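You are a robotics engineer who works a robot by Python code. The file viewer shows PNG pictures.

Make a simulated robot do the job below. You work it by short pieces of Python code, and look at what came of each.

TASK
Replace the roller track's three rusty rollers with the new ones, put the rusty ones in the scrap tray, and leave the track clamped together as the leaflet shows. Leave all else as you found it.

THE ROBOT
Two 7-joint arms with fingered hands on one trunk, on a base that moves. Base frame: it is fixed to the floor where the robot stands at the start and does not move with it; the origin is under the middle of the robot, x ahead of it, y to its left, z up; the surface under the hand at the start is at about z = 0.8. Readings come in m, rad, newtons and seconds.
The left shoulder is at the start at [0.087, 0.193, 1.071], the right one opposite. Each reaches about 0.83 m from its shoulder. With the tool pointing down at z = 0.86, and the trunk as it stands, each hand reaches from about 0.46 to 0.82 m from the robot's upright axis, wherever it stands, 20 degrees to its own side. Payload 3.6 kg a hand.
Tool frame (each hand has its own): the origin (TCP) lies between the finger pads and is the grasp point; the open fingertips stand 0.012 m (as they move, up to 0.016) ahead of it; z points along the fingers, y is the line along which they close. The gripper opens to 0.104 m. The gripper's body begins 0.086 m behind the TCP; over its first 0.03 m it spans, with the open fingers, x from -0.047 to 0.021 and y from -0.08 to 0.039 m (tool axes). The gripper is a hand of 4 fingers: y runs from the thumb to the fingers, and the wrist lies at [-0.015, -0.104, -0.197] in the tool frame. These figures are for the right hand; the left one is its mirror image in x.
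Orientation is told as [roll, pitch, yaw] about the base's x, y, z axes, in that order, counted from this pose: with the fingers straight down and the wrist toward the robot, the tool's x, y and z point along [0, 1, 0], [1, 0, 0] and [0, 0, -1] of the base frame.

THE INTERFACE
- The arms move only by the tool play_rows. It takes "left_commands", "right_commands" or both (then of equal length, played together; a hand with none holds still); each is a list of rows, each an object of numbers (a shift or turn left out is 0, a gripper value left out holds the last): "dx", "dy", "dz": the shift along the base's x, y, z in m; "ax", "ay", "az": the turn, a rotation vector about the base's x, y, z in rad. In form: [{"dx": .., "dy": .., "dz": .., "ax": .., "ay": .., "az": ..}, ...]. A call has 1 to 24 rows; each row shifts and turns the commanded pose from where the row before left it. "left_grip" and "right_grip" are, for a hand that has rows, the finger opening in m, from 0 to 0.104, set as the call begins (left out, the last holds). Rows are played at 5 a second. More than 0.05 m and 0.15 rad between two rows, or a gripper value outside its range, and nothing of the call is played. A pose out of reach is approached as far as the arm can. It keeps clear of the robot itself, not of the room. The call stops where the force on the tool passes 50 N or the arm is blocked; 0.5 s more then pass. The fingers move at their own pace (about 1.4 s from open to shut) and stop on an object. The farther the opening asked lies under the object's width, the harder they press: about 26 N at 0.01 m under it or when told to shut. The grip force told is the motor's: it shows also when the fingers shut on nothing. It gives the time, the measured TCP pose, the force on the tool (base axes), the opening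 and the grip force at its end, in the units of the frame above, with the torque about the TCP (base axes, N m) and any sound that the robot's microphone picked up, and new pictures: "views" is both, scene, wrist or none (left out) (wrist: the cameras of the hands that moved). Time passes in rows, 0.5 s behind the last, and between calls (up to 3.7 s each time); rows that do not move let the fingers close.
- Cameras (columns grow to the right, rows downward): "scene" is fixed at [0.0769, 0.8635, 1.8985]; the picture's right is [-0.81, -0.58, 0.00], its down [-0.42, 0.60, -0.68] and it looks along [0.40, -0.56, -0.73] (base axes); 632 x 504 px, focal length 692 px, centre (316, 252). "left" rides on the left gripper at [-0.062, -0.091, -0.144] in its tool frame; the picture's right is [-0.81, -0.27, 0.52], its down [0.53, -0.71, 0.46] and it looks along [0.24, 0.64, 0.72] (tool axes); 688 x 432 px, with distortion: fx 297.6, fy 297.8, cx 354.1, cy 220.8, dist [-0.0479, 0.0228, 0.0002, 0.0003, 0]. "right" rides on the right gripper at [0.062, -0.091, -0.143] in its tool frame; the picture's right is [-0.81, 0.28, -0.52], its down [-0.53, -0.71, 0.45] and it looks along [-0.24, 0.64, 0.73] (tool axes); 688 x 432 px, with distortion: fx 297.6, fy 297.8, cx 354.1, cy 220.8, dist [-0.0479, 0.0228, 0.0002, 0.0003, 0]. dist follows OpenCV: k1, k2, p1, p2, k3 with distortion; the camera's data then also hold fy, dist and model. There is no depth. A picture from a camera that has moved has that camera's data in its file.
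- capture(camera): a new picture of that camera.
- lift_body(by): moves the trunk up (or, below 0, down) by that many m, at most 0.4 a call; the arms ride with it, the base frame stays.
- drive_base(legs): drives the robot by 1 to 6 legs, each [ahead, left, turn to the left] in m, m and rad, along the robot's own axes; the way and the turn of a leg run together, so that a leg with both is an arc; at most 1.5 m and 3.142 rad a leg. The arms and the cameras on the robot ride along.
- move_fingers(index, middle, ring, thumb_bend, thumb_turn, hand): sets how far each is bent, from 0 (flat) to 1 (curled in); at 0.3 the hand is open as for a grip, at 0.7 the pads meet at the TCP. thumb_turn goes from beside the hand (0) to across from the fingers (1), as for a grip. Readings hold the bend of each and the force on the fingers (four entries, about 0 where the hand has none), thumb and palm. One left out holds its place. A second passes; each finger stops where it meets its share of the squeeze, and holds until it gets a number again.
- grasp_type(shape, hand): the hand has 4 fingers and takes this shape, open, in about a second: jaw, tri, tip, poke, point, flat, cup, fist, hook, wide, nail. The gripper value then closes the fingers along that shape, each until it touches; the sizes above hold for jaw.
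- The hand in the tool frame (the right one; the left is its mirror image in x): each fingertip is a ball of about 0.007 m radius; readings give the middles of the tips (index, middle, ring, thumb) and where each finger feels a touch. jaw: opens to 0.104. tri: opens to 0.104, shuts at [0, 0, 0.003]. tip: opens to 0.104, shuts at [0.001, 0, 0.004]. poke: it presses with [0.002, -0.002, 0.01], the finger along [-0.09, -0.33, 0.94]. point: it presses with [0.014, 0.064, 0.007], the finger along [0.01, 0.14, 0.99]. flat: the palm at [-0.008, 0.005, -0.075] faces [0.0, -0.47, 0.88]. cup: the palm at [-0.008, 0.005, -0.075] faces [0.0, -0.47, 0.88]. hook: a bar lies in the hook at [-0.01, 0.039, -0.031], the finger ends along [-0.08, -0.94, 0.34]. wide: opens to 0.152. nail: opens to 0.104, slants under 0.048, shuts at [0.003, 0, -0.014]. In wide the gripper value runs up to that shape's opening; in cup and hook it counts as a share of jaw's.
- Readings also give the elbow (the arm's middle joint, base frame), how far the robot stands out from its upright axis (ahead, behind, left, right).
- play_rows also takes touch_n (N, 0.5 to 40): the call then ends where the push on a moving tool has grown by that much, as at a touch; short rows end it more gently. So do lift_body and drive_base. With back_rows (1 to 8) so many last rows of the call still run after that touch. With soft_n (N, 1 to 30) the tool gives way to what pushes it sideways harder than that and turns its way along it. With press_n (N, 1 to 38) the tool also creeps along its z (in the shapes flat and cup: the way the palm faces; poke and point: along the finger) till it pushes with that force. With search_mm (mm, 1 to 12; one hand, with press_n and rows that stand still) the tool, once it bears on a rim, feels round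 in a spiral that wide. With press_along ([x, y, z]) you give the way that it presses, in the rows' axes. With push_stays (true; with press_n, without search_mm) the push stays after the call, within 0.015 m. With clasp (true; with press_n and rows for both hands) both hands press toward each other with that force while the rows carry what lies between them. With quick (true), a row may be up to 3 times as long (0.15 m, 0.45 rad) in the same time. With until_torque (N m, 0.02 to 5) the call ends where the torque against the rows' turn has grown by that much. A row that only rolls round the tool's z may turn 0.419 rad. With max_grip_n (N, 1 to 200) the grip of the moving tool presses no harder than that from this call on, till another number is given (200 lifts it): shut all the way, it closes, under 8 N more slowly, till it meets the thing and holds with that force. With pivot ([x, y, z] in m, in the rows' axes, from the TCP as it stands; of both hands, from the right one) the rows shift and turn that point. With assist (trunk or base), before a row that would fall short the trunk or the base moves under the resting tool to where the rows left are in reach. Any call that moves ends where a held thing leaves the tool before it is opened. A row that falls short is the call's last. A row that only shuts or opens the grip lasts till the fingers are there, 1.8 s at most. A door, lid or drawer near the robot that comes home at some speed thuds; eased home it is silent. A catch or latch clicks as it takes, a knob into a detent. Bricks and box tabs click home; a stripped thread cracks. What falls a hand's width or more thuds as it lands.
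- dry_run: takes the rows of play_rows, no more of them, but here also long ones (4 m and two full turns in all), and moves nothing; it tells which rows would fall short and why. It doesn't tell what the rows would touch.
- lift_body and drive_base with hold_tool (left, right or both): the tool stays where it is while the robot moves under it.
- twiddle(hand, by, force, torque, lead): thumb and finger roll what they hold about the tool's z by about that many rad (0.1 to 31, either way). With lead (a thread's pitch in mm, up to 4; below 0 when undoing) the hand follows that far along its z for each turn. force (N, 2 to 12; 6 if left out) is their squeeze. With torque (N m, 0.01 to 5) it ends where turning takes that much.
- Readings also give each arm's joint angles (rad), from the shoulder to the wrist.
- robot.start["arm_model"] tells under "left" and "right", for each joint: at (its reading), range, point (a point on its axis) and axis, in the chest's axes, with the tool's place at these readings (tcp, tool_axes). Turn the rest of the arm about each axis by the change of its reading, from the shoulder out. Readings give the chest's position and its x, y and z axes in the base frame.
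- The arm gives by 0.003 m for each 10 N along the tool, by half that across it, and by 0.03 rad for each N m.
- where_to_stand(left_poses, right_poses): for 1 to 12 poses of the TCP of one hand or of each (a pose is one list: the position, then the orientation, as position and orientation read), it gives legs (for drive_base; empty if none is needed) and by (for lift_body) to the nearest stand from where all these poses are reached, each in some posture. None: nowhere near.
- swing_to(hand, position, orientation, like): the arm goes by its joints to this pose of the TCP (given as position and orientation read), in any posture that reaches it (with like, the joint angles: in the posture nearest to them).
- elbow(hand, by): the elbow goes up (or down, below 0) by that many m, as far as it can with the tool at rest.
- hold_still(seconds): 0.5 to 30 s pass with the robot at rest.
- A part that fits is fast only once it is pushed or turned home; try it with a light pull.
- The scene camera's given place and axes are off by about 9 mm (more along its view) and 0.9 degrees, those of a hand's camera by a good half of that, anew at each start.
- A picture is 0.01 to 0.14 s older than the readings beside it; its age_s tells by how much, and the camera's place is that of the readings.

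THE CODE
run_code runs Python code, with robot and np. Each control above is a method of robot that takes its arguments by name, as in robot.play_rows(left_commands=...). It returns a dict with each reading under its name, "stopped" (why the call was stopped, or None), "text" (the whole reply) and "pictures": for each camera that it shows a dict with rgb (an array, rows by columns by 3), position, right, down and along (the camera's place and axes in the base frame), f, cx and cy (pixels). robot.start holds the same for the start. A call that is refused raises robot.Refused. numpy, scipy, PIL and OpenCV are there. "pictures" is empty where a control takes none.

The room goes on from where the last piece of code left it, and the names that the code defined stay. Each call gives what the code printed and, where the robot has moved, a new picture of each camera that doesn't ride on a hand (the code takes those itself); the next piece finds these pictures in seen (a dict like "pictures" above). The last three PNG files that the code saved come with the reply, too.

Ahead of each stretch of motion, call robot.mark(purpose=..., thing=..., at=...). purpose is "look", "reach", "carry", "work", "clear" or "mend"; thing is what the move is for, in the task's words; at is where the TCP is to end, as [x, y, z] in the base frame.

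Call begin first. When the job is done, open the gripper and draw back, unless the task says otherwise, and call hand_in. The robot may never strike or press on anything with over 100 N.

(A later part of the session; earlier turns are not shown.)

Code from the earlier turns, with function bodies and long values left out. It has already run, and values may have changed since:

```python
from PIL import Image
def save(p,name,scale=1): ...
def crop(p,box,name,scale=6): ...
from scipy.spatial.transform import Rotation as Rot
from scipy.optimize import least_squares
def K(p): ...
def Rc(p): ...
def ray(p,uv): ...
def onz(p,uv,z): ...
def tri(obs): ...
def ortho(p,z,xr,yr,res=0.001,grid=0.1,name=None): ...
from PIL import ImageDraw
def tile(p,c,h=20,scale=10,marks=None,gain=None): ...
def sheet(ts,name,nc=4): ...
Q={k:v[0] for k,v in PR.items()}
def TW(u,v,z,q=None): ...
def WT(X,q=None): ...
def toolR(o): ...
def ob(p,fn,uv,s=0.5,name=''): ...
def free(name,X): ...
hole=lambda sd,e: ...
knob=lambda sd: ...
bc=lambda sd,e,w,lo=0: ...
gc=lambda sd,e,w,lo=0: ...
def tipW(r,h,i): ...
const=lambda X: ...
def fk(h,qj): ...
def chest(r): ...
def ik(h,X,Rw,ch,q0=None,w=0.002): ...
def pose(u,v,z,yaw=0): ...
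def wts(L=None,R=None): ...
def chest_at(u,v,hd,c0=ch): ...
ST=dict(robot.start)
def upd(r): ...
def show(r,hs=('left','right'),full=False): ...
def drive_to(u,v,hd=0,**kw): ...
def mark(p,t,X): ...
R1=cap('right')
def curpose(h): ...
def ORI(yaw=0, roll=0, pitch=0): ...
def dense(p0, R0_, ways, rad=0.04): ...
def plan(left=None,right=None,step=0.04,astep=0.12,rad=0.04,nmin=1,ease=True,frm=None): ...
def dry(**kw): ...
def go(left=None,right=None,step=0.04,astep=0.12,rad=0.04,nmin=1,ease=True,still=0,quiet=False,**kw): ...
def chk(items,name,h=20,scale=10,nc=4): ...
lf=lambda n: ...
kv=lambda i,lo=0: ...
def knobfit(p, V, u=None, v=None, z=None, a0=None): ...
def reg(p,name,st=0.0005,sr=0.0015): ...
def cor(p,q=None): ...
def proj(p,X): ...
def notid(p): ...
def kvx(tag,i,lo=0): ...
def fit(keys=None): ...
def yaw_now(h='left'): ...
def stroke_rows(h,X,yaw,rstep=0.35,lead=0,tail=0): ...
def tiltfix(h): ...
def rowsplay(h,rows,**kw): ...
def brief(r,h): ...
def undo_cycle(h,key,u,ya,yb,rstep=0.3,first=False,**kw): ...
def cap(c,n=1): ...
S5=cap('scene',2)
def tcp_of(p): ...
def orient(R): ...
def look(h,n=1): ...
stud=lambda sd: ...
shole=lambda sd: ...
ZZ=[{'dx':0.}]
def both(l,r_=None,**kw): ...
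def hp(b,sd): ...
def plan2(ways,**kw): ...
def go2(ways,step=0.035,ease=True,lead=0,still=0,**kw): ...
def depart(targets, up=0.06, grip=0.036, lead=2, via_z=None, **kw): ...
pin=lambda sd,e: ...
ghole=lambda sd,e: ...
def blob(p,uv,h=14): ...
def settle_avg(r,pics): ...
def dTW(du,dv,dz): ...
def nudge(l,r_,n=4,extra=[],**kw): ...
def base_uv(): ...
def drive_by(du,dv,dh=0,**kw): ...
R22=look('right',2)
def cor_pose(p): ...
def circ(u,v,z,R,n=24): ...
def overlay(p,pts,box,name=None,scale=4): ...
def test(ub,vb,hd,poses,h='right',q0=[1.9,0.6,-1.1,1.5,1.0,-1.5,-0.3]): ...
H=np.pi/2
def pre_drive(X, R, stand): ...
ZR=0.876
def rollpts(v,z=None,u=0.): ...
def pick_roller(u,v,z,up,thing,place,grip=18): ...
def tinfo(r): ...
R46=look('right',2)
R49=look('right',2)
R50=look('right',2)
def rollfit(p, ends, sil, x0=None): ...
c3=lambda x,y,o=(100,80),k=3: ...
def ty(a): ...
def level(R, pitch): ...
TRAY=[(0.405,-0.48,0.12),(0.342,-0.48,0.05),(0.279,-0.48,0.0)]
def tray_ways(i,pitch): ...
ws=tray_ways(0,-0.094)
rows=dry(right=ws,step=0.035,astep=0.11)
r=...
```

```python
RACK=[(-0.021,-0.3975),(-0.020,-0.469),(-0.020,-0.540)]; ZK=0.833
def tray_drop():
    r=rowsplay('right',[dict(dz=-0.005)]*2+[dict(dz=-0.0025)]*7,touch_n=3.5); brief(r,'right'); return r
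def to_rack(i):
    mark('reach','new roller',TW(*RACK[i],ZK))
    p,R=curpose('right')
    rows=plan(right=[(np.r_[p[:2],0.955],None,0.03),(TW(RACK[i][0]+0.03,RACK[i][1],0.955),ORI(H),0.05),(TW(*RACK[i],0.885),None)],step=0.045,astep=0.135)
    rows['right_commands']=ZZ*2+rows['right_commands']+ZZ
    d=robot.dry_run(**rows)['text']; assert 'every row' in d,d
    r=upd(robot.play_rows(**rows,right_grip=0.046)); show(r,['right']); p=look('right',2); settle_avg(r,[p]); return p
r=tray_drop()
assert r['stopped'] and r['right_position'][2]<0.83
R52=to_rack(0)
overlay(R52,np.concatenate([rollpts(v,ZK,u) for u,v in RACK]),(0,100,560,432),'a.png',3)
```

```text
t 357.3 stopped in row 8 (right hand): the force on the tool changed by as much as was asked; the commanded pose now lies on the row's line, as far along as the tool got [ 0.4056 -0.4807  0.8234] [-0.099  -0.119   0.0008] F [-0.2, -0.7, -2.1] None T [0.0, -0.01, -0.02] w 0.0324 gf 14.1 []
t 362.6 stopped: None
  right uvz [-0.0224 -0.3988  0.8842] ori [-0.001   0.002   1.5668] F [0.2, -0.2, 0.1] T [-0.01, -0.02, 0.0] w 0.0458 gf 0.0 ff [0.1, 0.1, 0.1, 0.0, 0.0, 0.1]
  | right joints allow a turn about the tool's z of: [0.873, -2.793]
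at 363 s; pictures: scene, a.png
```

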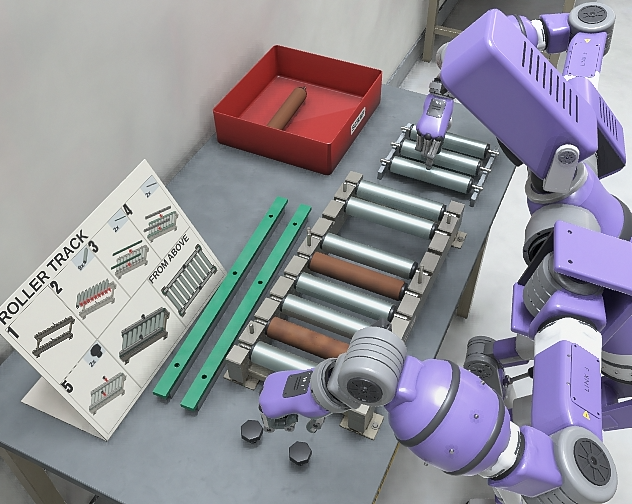

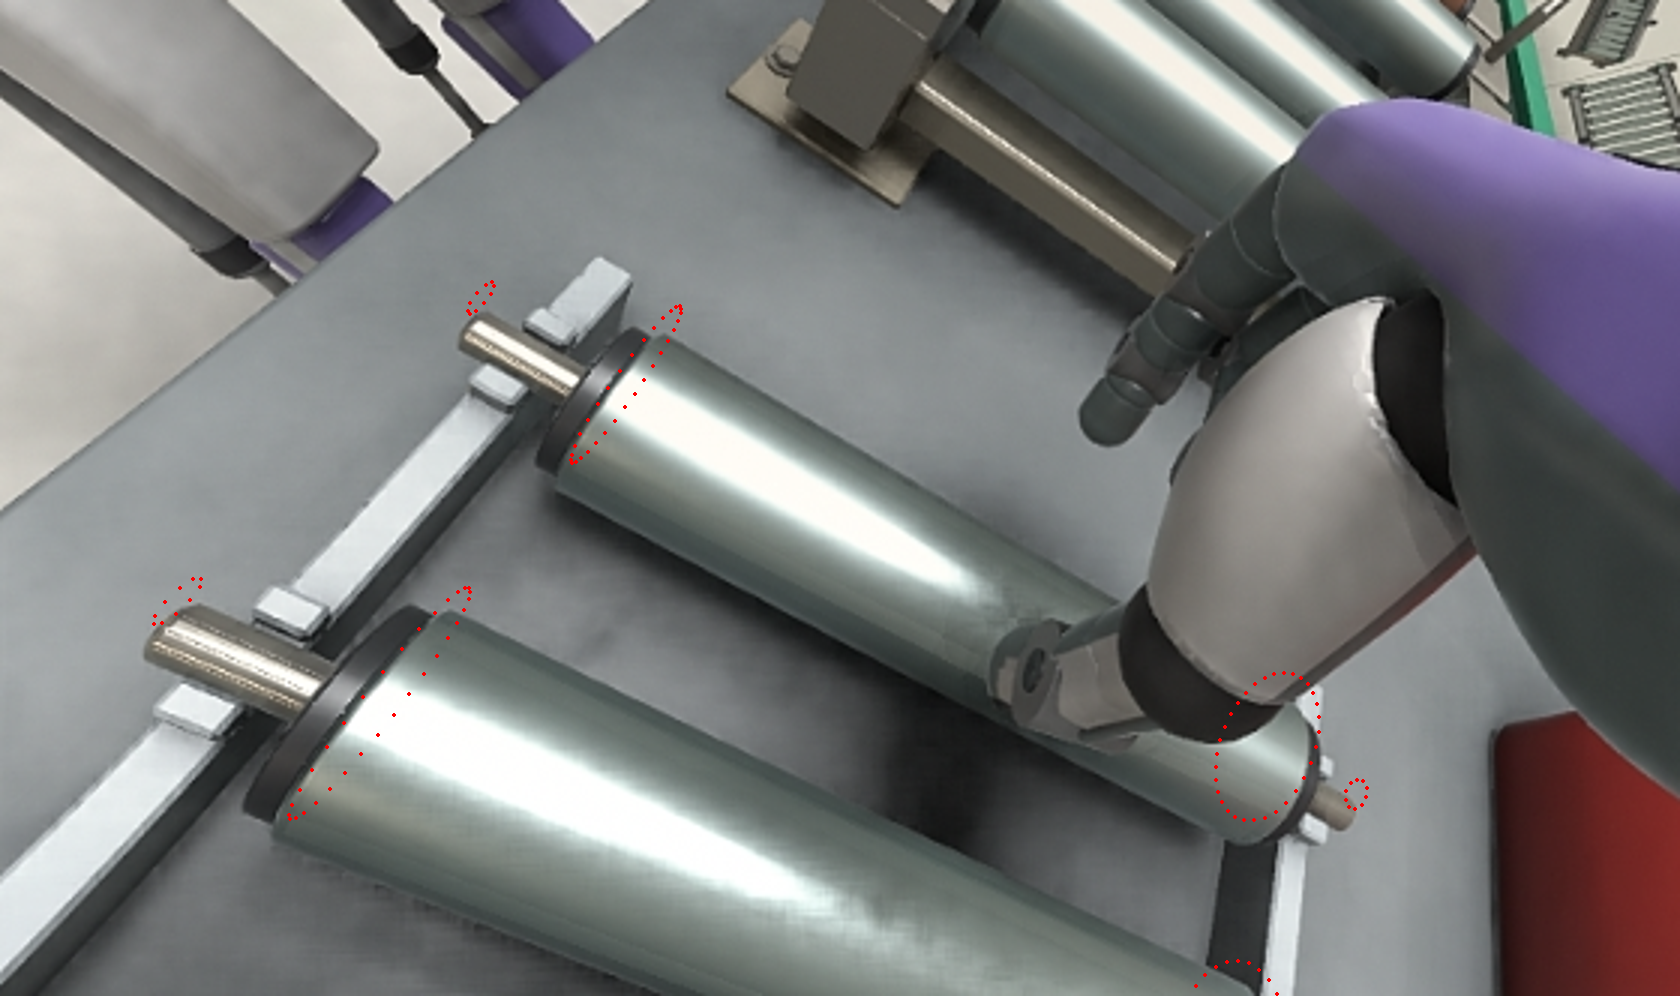

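```python
o=(0,100)
RE=[(R52,0,-1,c3(470,331,o),.5),(R52,0,1,c3(1345,816,o),.7),(R52,1,-1,c3(165,632,o),.5),(R22,0,-1,(363,402),1),(R22,1,-1,(412,424.5),1),(R1,0,1,(400,364.5),1),(R1,1,1,(431.5,380.5),1),(R1,2,1,(461,396),1),
    (S5,0,-1,(483,188.3),1.2),(S5,1,-1,(489.5,170.3),1.2),(S5,0,1,(380.5,159.5),1.2),(S5,1,1,(391,143.3),1.2),(S5,2,1,(401,127.5),1.2)]
RS=[(R52,0,c3(*a,o)) for a in [(668,336),(556,490),(1120,603),(990,718),(1225,838)]]+[(R52,1,c3(*a,o)) for a in [(450,612),(273,838),(1250,985),(655,994)]]
def rackfit():
    def res(x):
        r=[]; a=TW(np.cos(x[4]),np.sin(x[4]),0)-TW(0,0,0)
        for p,i,s,uv,sg in RE: r+=list((proj(cor(p),TW(x[0],x[1]-i*x[2],x[3])+s*x[5]*a)-uv)/sg)
        for p,i,uv in RS:
            oo,v=ray(cor(p),uv); n=np.cross(v,a); r.append((abs((oo-TW(x[0],x[1]-i*x[2],x[3]))@n)/np.linalg.norm(n)-0.02)/0.0004)
        return np.array(r)
    s=least_squares(res,[-0.02,-0.4,0.07,0.83,0,0.1255],x_scale=0.01,loss='soft_l1'); print(s.x,np.round(s.fun,1)); return s.x
x=rackfit(); RACK=[(x[0],x[1]-i*x[2]) for i in range(3)]; ZK=x[3]
overlay(R52,np.concatenate([rollpts(v,ZK,u) for u,v in RACK]),(0,100,560,432),'a.png',3)
chk([(R52,free('boltNR',None))],'b.png')
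```

```text
[-0.0196 -0.4025  0.07    0.8284  0.0033  0.1257] [-0.1 -0.2  0.1 -1.   0.6  0.  -0.2  1.3  0.1  1.3  0.8 -0.2  0.5  0.1 -0.1 -0.2 -0.5  0.6  0.9  0.5 -0.   0.4 -0.1  0.1 -0.1  0.2 -0.  -0.6 -1.3 -0.5 -0.3
 -0.4 -2.4  0.3  0.1]
right [263.9 117.2]
at 363 s; pictures: a.png, b.png
```

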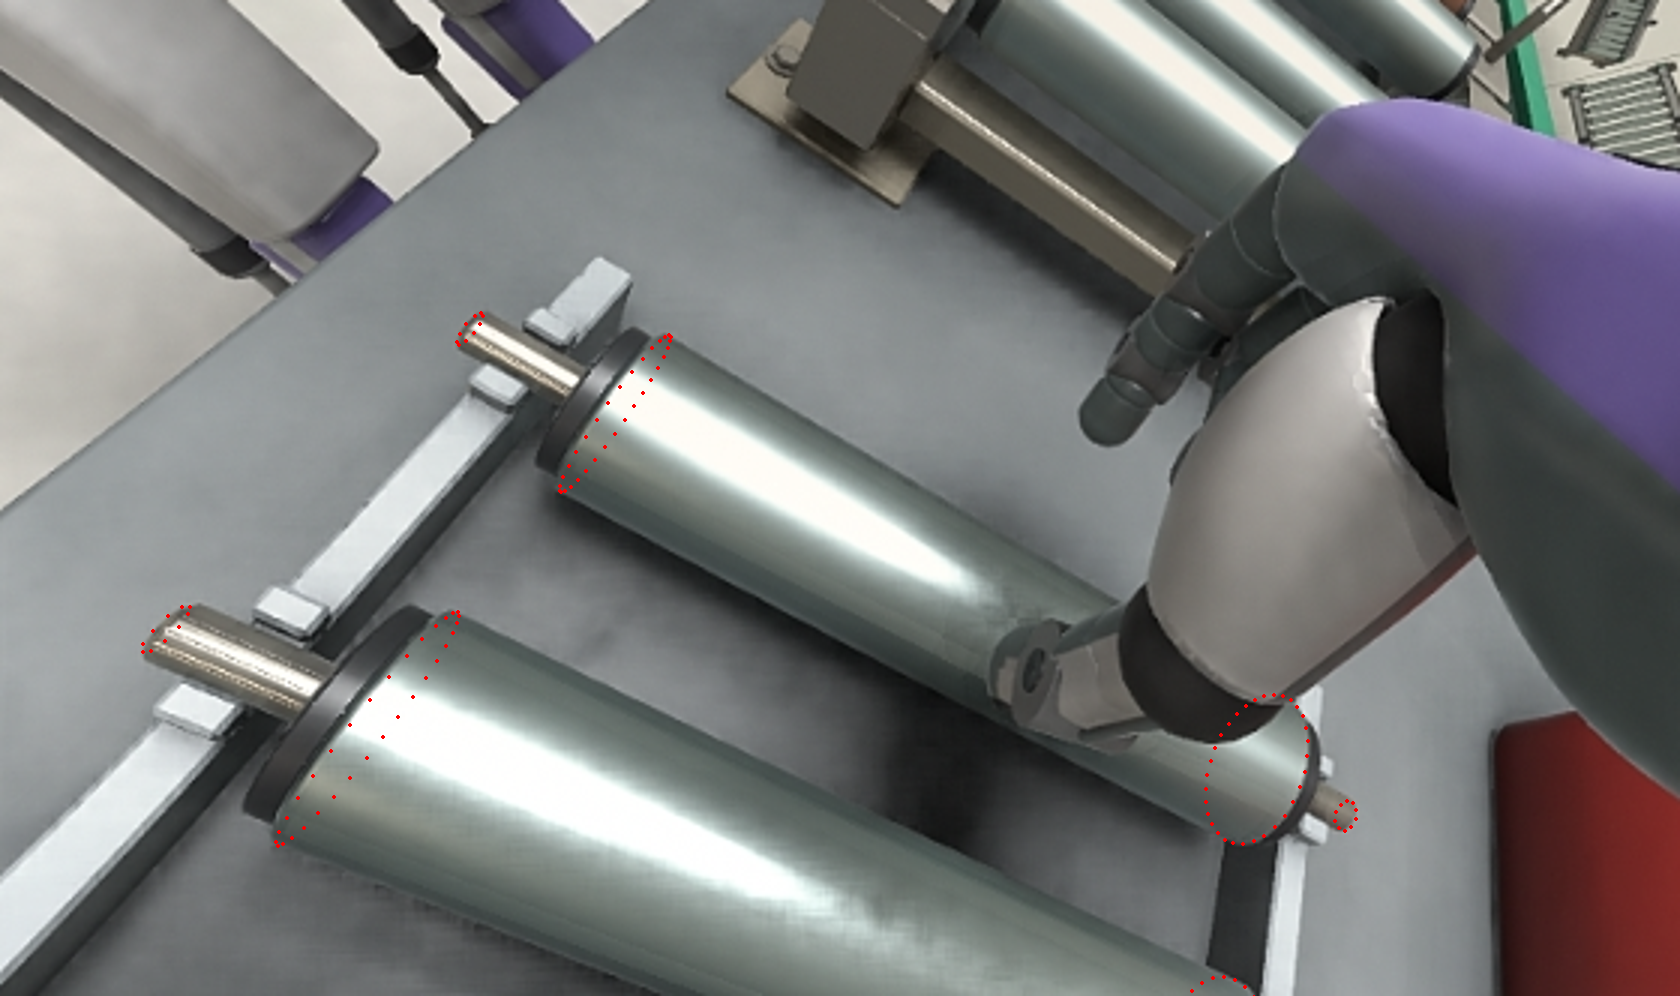

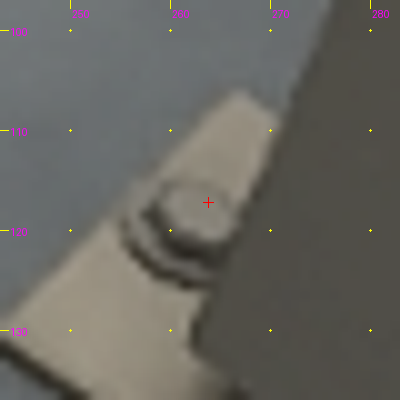

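```python
def pick(u,v,z,thing,place,up=0.03,opening=None):
    kw={} if opening is None else dict(right_grip=opening)
    r=go(right=[(TW(u,v,z+0.0005),ORI(H))],step=0.012,touch_n=7,**kw)
    if r['stopped']: tinfo(r); return r,None
    r=rowsplay('right',ZZ*2,grip=0.02,max_grip_n=14); brief(r,'right'); tinfo(r)
    mark('carry',thing,place)
    r=rowsplay('right',[dict(dz=up*k) for k in (0.1,0.15,0.25,0.3,0.2)],touch_n=10); brief(r,'right'); tinfo(r)
    return r,look('right',2)
r,R53=pick(*RACK[0],ZK,'new roller',TW(0,-0.12,ZR))
if R53 is not None: crop(R53,(100,80,520,400),'a.png',3)
```

```text
t 365.3 stopped: None
  right uvz [-0.0188 -0.4021  0.8296] ori [-0.002  -0.003   1.5738] F [-0.1, 0.6, -0.1] T [0.03, 0.0, 0.02] w 0.0458 gf 0.1 ff [0.0, 0.1, 0.0, 0.0, 0.0, 0.0]
  | right joints allow a turn about the tool's z of: [0.698, -2.793]
t 366.6 None [-0.0189 -0.4021  0.8293] [ 0.     -0.003   1.5738] F [-0.5, 0.8, -0.4] [0.01, -0.02, 0.09] T [0.03, -0.01, -0.01] w 0.0336 gf 13.6 []
['right_fingertips: [[-0.0006, 0.0236, 0.0041], [-0.0083, -0.003, -0.0544], [-0.0248, -0.0058, -0.062], [0.0003, -0.0256, 0.004]]', 'right_touch: [[0.0004, 0.0196, 0.0043], -, -, [-0.0003, -0.02, 0.0032]]']
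t 368.3 None [-0.0198 -0.4011  0.8604] [-0.002  -0.003   1.5738] F [-0.3, -0.2, -3.0] None T [0.03, 0.0, -0.03] w 0.0332 gf 13.6 []
['right_fingertips: [[-0.0001, 0.0242, 0.0036], [-0.0092, -0.0017, -0.0574], [-0.0247, -0.0039, -0.0662], [0.0003, -0.0256, 0.004]]', 'right_touch: [[0.0004, 0.0193, 0.0035], -, -, [-0.0003, -0.0202, 0.0027]]']
at 368 s; pictures: scene, a.png
```

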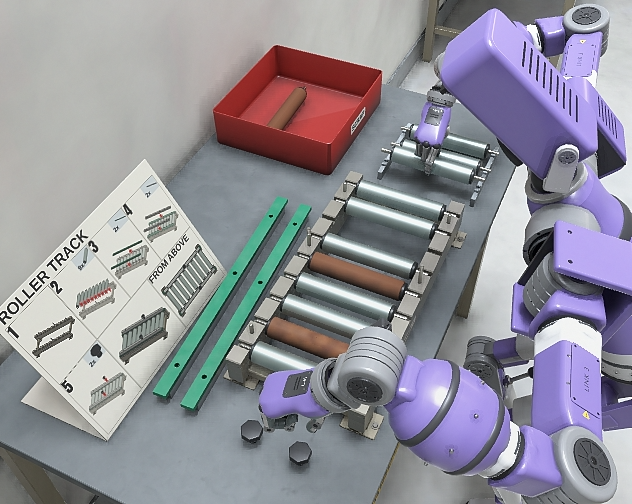

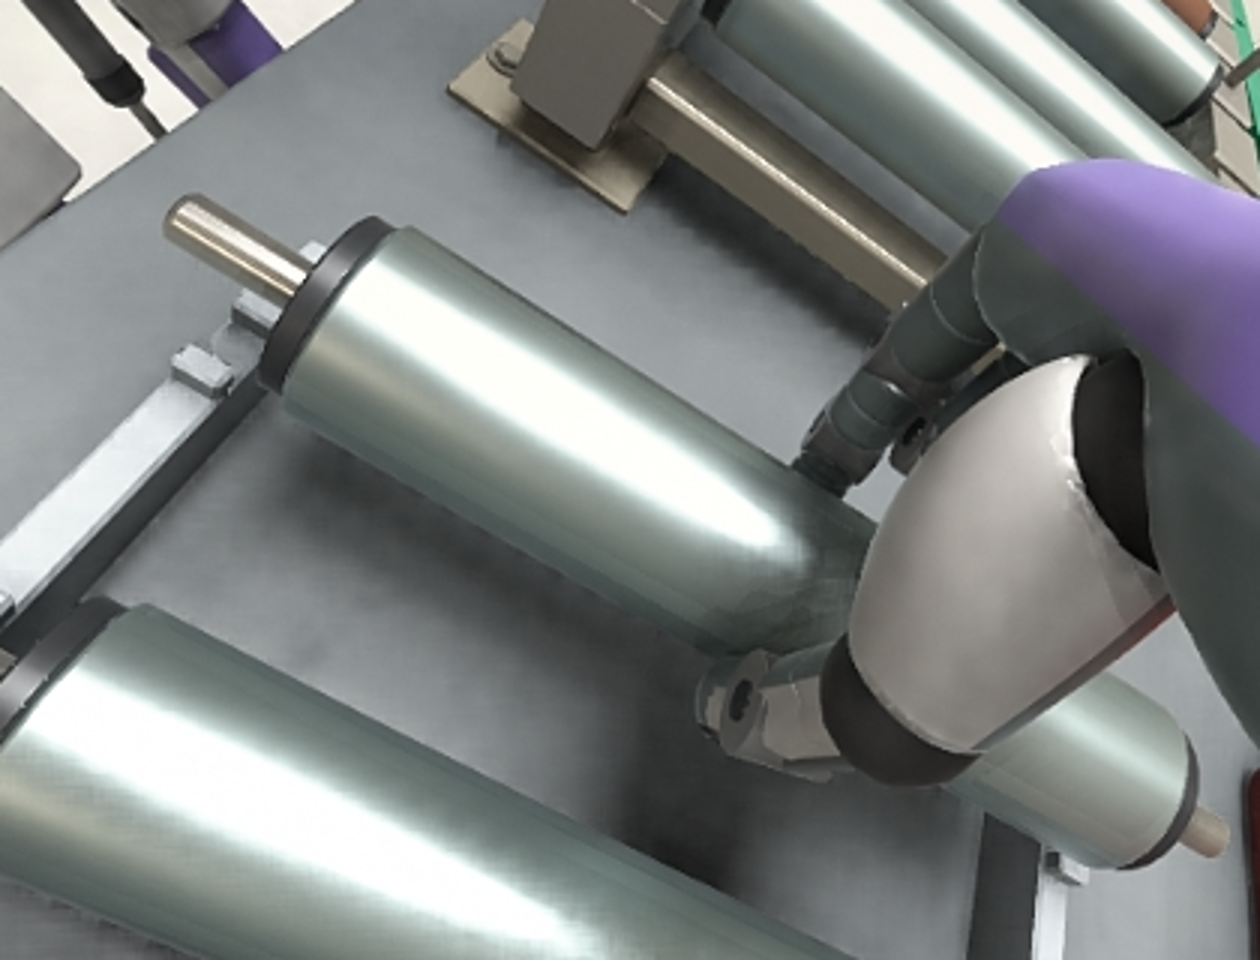

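```python
xh,_,_=rollfit(R53,[(1,c3(178,215)),(-1,c3(1216,838))],[(0.02,c3(*a)) for a in [(410,227),(286,410),(705,655),(790,468),(1085,860),(1160,712)]])
def to_slot(v,xh):
    p,R=curpose('right'); Rt=ORI(H)
    X=TW(0,v,0.906)-Rt@xh[:3]
    r=go(right=[(np.r_[p[:2],0.95],None,0.04),(np.r_[X[:2],0.95],Rt,0.03),(X,None)],step=0.035,still=1); tinfo(r)
    p=look('right',2); settle_avg(r,[p]); return r,p
r,R54=to_slot(-0.12,xh)
crop(R54,(100,80,520,400),'a.png',3); chk([(R54,pin(-1,-1)),(R54,stud(-1)),(R54,pin(-1,1)),(R54,pin(1,1))],'b.png')
```

```text
tool c [0.0026 0.0002 0.0007] yaw,pitch [0.0148 0.0307] res mm 1.77 | near [-0.1386 -0.4005  0.8551] far [ 0.0973 -0.4032  0.8624]
t 371.4 stopped: None
  right uvz [ 0.0014 -0.1195  0.908 ] ori [-0.002  -0.001   1.5738] F [0.5, 0.5, -2.7] T [0.0, -0.02, 0.0] w 0.0332 gf 13.9 ff [13.2, 0.0, 0.0, 0.0, 13.2, 0.0]
  | right joints allow a turn about the tool's z of: [2.618, -3.142]
['right_fingertips: [[-0.0001, 0.0242, 0.0036], [-0.0092, -0.0017, -0.0574], [-0.0247, -0.0039, -0.0662], [0.0003, -0.0256, 0.004]]', 'right_touch: [[0.0006, 0.0189, 0.0037], -, -, [-0.0002, -0.0204, 0.0036]]']
right [-11.8 318.4]
right [272.2  55.2]
right [355.    6.5]
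right [488.3 122.3]
at 371 s; pictures: scene, a.png, b.png
```

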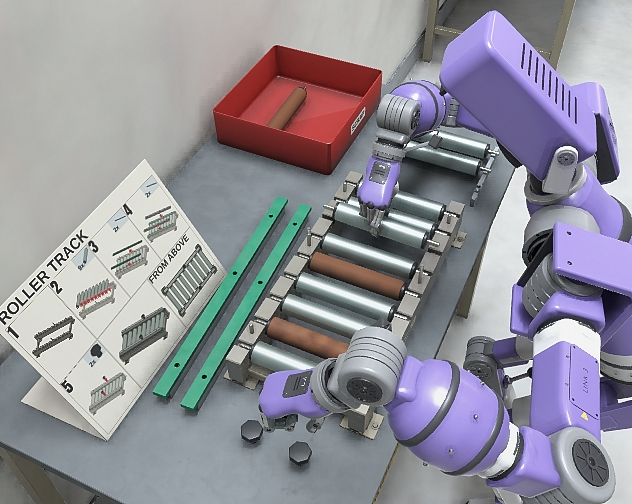

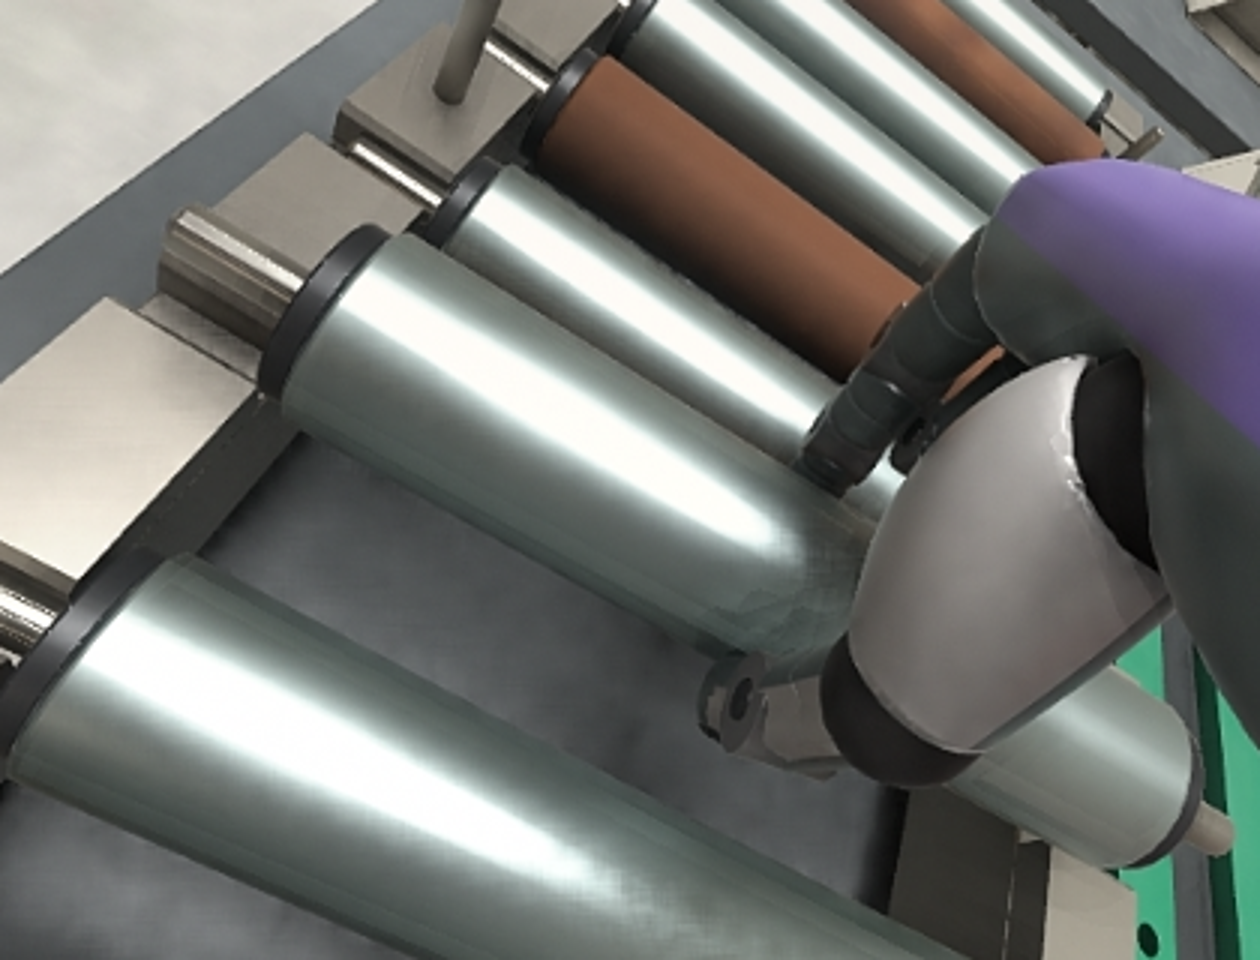

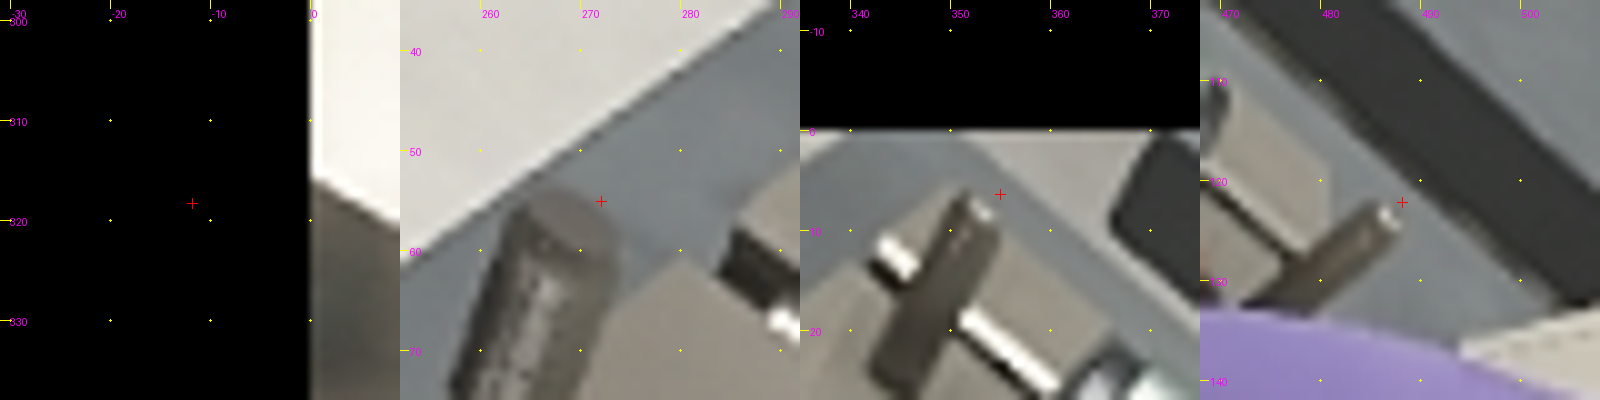

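```python
from scipy.ndimage import map_coordinates, gaussian_filter
def refine(p,lm,st_=0.0008,sr=0.002):
    # lm: [(X,uv,sigma)] -> corrected picture
    pc=cor(notid(p)); R=Rc(pc); X0,_=tcp_of(p)
    def mk(x):
        o=dict(pc); dR=Rot.from_rotvec(x[3:]).as_matrix(); o['position']=X0+x[:3]+dR@(pc['position']-X0); o['right'],o['down'],o['along']=(dR@R).T; return o
    def res(x):
        o=mk(x); return np.r_[np.concatenate([(proj(o,X)-uv)/s for X,uv,s in lm]),x[:3]/st_,x[3:]/sr]
    s=least_squares(res,np.zeros(6),x_scale=0.001); o=mk(s.x); o['tcp']=X0+s.x[:3]; o['Rt']=Rot.from_rotvec(s.x[3:]).as_matrix()@tcp_of(p)[1]
    print('pose fix',s.x,'res',np.round(s.fun[:-6],1),'tcp',WT(o['tcp'])); return o
def edge_pts(pc,c,a,G,rng=3.0):
    # outline points of body and axle, searched along the normal
    out=[]; o=pc['position']
    for Rr,ts in ((0.02,np.r_[np.linspace(0.025,0.088,10),np.linspace(-0.088,-0.065,4)]),(0.004,np.linspace(0.107,0.121,4))):
        for t in ts:
            m=c+t*a; w=o-m; w-=a*(w@a); d=np.linalg.norm(w); w/=d; n=np.cross(a,w)
            for s in (1,-1):
                P_=m+Rr*(w*Rr/d+s*n*np.sqrt(1-(Rr/d)**2)); uv=proj(pc,P_); tg=proj(pc,P_+0.002*a)-uv; tg/=np.linalg.norm(tg); nn=np.array([-tg[1],tg[0]])
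                ks=np.arange(-rng,rng+.01,0.25); pts=uv+ks[:,None]*nn-0.5
                prof=np.mean([np.stack([map_coordinates(G[...,ch],[(pts+j*tg)[:,1],(pts+j*tg)[:,0]],order=1) for ch in range(3)],1) for j in (-1,0,1)],0)
                g=np.linalg.norm(np.gradient(prof,axis=0),axis=1); i=g.argmax()
                if 0<i<len(ks)-1 and g[i]>1.2: out.append((Rr,uv+ks[i]*nn))
    return out
def rollfit2(pc,near,far,name=None,Rb=0.02):
    X,R=pc['tcp'],pc['Rt']; G=gaussian_filter(pc['rgb'].astype(float),(0.6,0.6,0))
    def geo(x): return X+R@x[:3],R@np.array([np.cos(x[3])*np.cos(x[4]),np.sin(x[3])*np.cos(x[4]),np.sin(x[4])])
    sil=[]; x=np.zeros(5)
    for it in range(4):
        def res(x):
            c,a=geo(x); r=list((proj(pc,c+0.1255*a)-near)/0.8)+list((proj(pc,c-0.1255*a)-far)/1.5)
            for Rr,uv in sil:
                o,v=ray(pc,uv); n=np.cross(v,a); r.append((abs((o-c)@n)/np.linalg.norm(n)-(Rb if Rr>0.01 else Rr))/0.0003)
            return np.r_[r,(x[1]+0.0005)/0.0008,x[2]/0.003,x[3]/0.03]
        s=least_squares(res,x,x_scale=[1,1,1,10,10],loss='cauchy'); x=s.x; c,a=geo(x); sil=edge_pts(pc,c,a,G,3.0 if it<2 else 2.0)
    print('tool c',x[:3],'yaw,pitch',x[3:],'n',len(sil),'| near',WT(c+0.118*a),'far',WT(c-0.118*a),'mid',WT(c))
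    if name:
        box=(100,80,520,400); im=Image.fromarray(pc['rgb']).crop(box).resize((1260,960),Image.BICUBIC); d=ImageDraw.Draw(im)
        e1=np.cross(a,[0,0,1.]);e1/=np.linalg.norm(e1);e2=np.cross(a,e1); an=np.linspace(0,6.283,24)[:,None]
        for t,Rr in ((.1255,.004),(-.1255,.004),(.093,.02),(-.093,.02)):
            for uv in proj(pc,c+t*a+Rr*(np.cos(an)*e1+np.sin(an)*e2)): u_,v_=(uv-box[:2])*3; d.ellipse([u_-1,v_-1,u_+1,v_+1],fill=(255,0,0))
        for Rr,uv in sil: u_,v_=(uv-box[:2])*3; d.ellipse([u_-2,v_-2,u_+2,v_+2],fill=(0,0,255))
        im.save(name)
    return x,c,a
def asis(p): o=cor(notid(p)); o['tcp'],o['Rt']=tcp_of(p); return o
print('seated reference'); _=rollfit2(asis(R46),(166.7,155),(507.3,360.7),'b.png')
pc=refine(R54,[(stud(-1)(Q),(268.3,57.2),0.7),(pin(-1,1)(Q),(353.2,8),0.7),(pin(1,1)(Q),(486.8,123.5),0.7)])
xh,c,a=rollfit2(pc,c3(176,227),c3(1220,832),'a.png')
```

```text
seated reference
tool c [-0.0017  0.0006  0.0011] yaw,pitch [0.0089 0.0115] n 27 | near [-0.1182 -0.1203  0.8736] far [ 0.1178 -0.1211  0.8741] mid [-0.0002 -0.1207  0.8738]
pose fix [ 0.0007  0.0014  0.0014  0.0013  0.0012 -0.0005] res [ 1.3 -0.2  0.1 -0.5 -0.1 -0.6] tcp [ 0.0016 -0.1204  0.9071]
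tool c [ 0.002  -0.0003  0.0002] yaw,pitch [0.0057 0.0374] n 26 | near [-0.1183 -0.1204  0.9025] far [ 0.1175 -0.121   0.9114] mid [-0.0004 -0.1207  0.9069]
at 371 s; pictures: b.png, a.png
```

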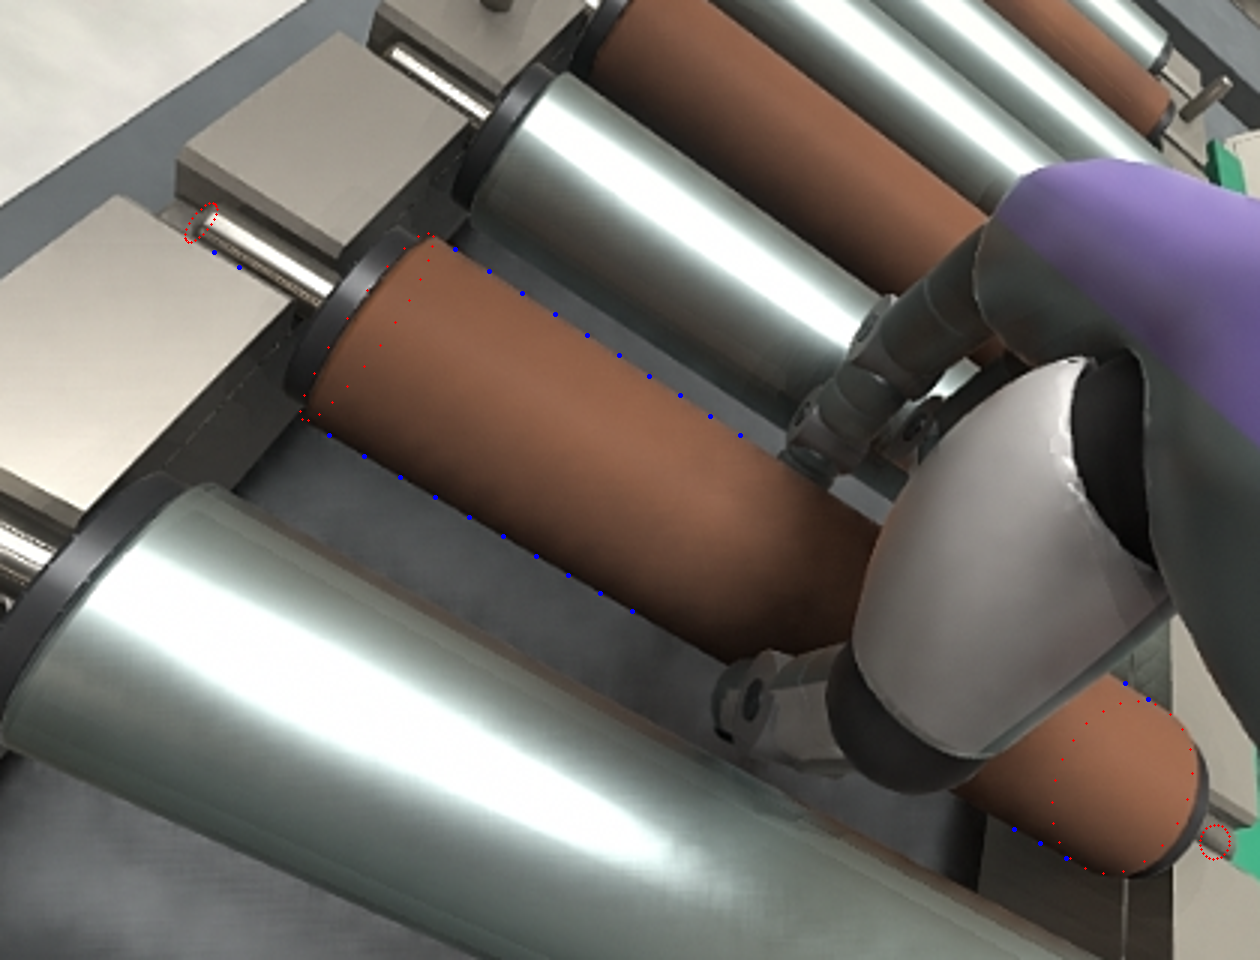

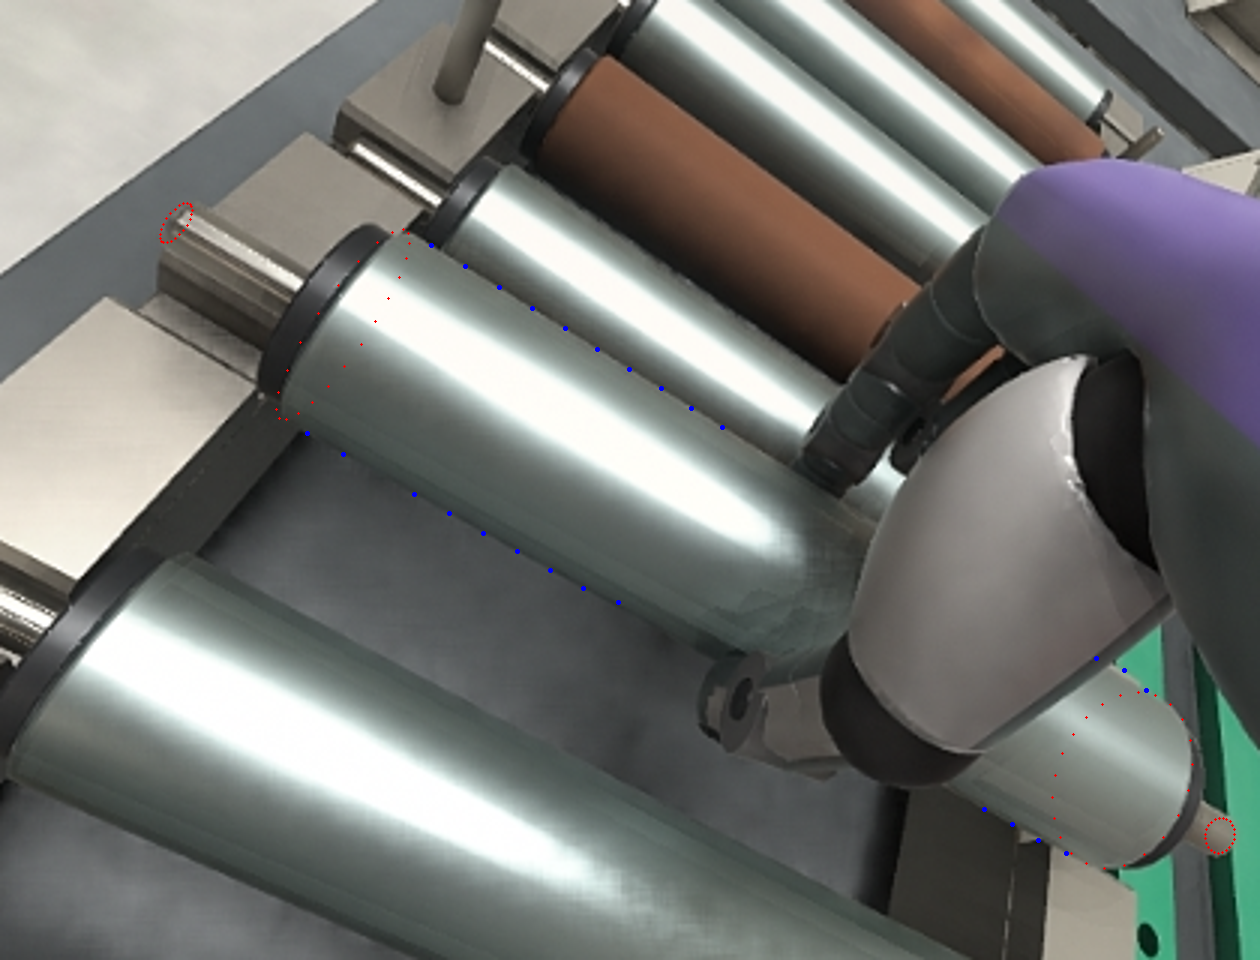

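```python
ZR=0.8748
def seat(v,c,a,pc):
    ax=TW(-1,0,0)-TW(0,0,0); rv=np.cross(a,ax); dR=Rot.from_rotvec(rv).as_matrix()
    d=TW(0,v-0.0002,ZR+0.003)-(pc['tcp']+dR@(c-pc['tcp'])); print('shift',d,'turn',rv)
    wz=[0.1,0.25,0.25,0.2,0.12,0.08]; wl=[0.4,0.4,0.2,0,0,0]
    rows=[dict(dx=float(d[0]*l),dy=float(d[1]*l),dz=float(d[2]*z),ax=float(rv[0]*l),ay=float(rv[1]*l),az=float(rv[2]*l)) for z,l in zip(wz,wl)]+[dict(dz=-0.0015)]*4
    r=rowsplay('right',rows,touch_n=4.5); brief(r,'right'); tinfo(r); return r,look('right',2)
mark('carry','new roller',TW(0,-0.12,ZR))
r,R55=seat(-0.12,c,a,pc)
_=rollfit2(asis(R55),c3(185,218),c3(1215,838),'a.png')
```

```text
shift [ 0.0003  0.0006 -0.0292] turn [-0.0065  0.0373  0.0027]
t 374.3 stopped in row 10 (right hand): the force on the tool changed by as much as was asked; the commanded pose now lies on the row's line, as far along as the tool got [ 0.0013 -0.1197  0.8751] [ 0.04   -0.003   1.5758] F [0.0, -0.5, -1.3] None T [0.04, 0.05, -0.01] w 0.0337 gf 13.9 []
['right_fingertips: [[-0.0004, 0.0229, 0.0029], [-0.0092, -0.0017, -0.0574], [-0.0247, -0.0039, -0.0662], [0.0003, -0.0256, 0.004]]', 'right_touch: [[-0.0005, 0.0194, 0.0033], -, -, [-0.0002, -0.0192, 0.0026]]']
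tool c [-0.005  -0.0036 -0.0056] yaw,pitch [-0.0351 -0.0427] n 21 | near [-0.1107 -0.127   0.8894] far [ 0.1243 -0.1178  0.8697] mid [ 0.0068 -0.1224  0.8795]
at 374 s; pictures: scene, a.png
```

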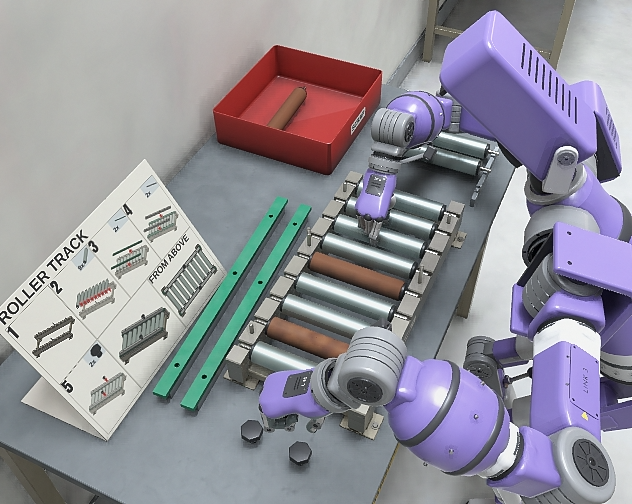

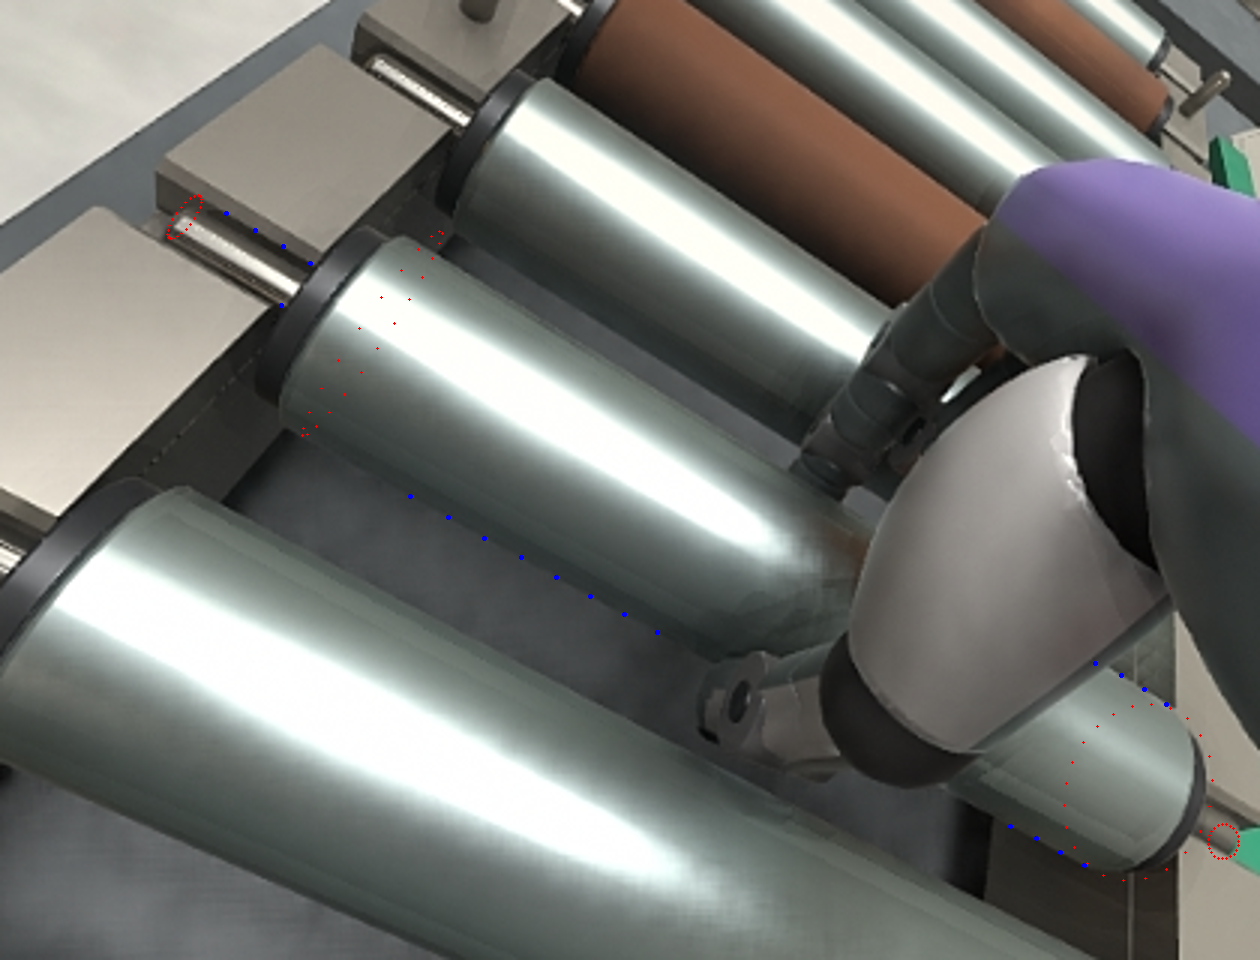

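```python
ps=cap('scene',3); save(ps,'s.png',2)
pr=look('right',2); save(pr,'r.png',2)
print(WT(np.array(ST['right_position'])),ST['right_orientation'],ST['right_gripper_width'])
```

```text
[ 0.0015 -0.1188  0.8741] [ 0.0408 -0.0035  1.7473] 0.0337
at 374 s; pictures: s.png, r.png
```

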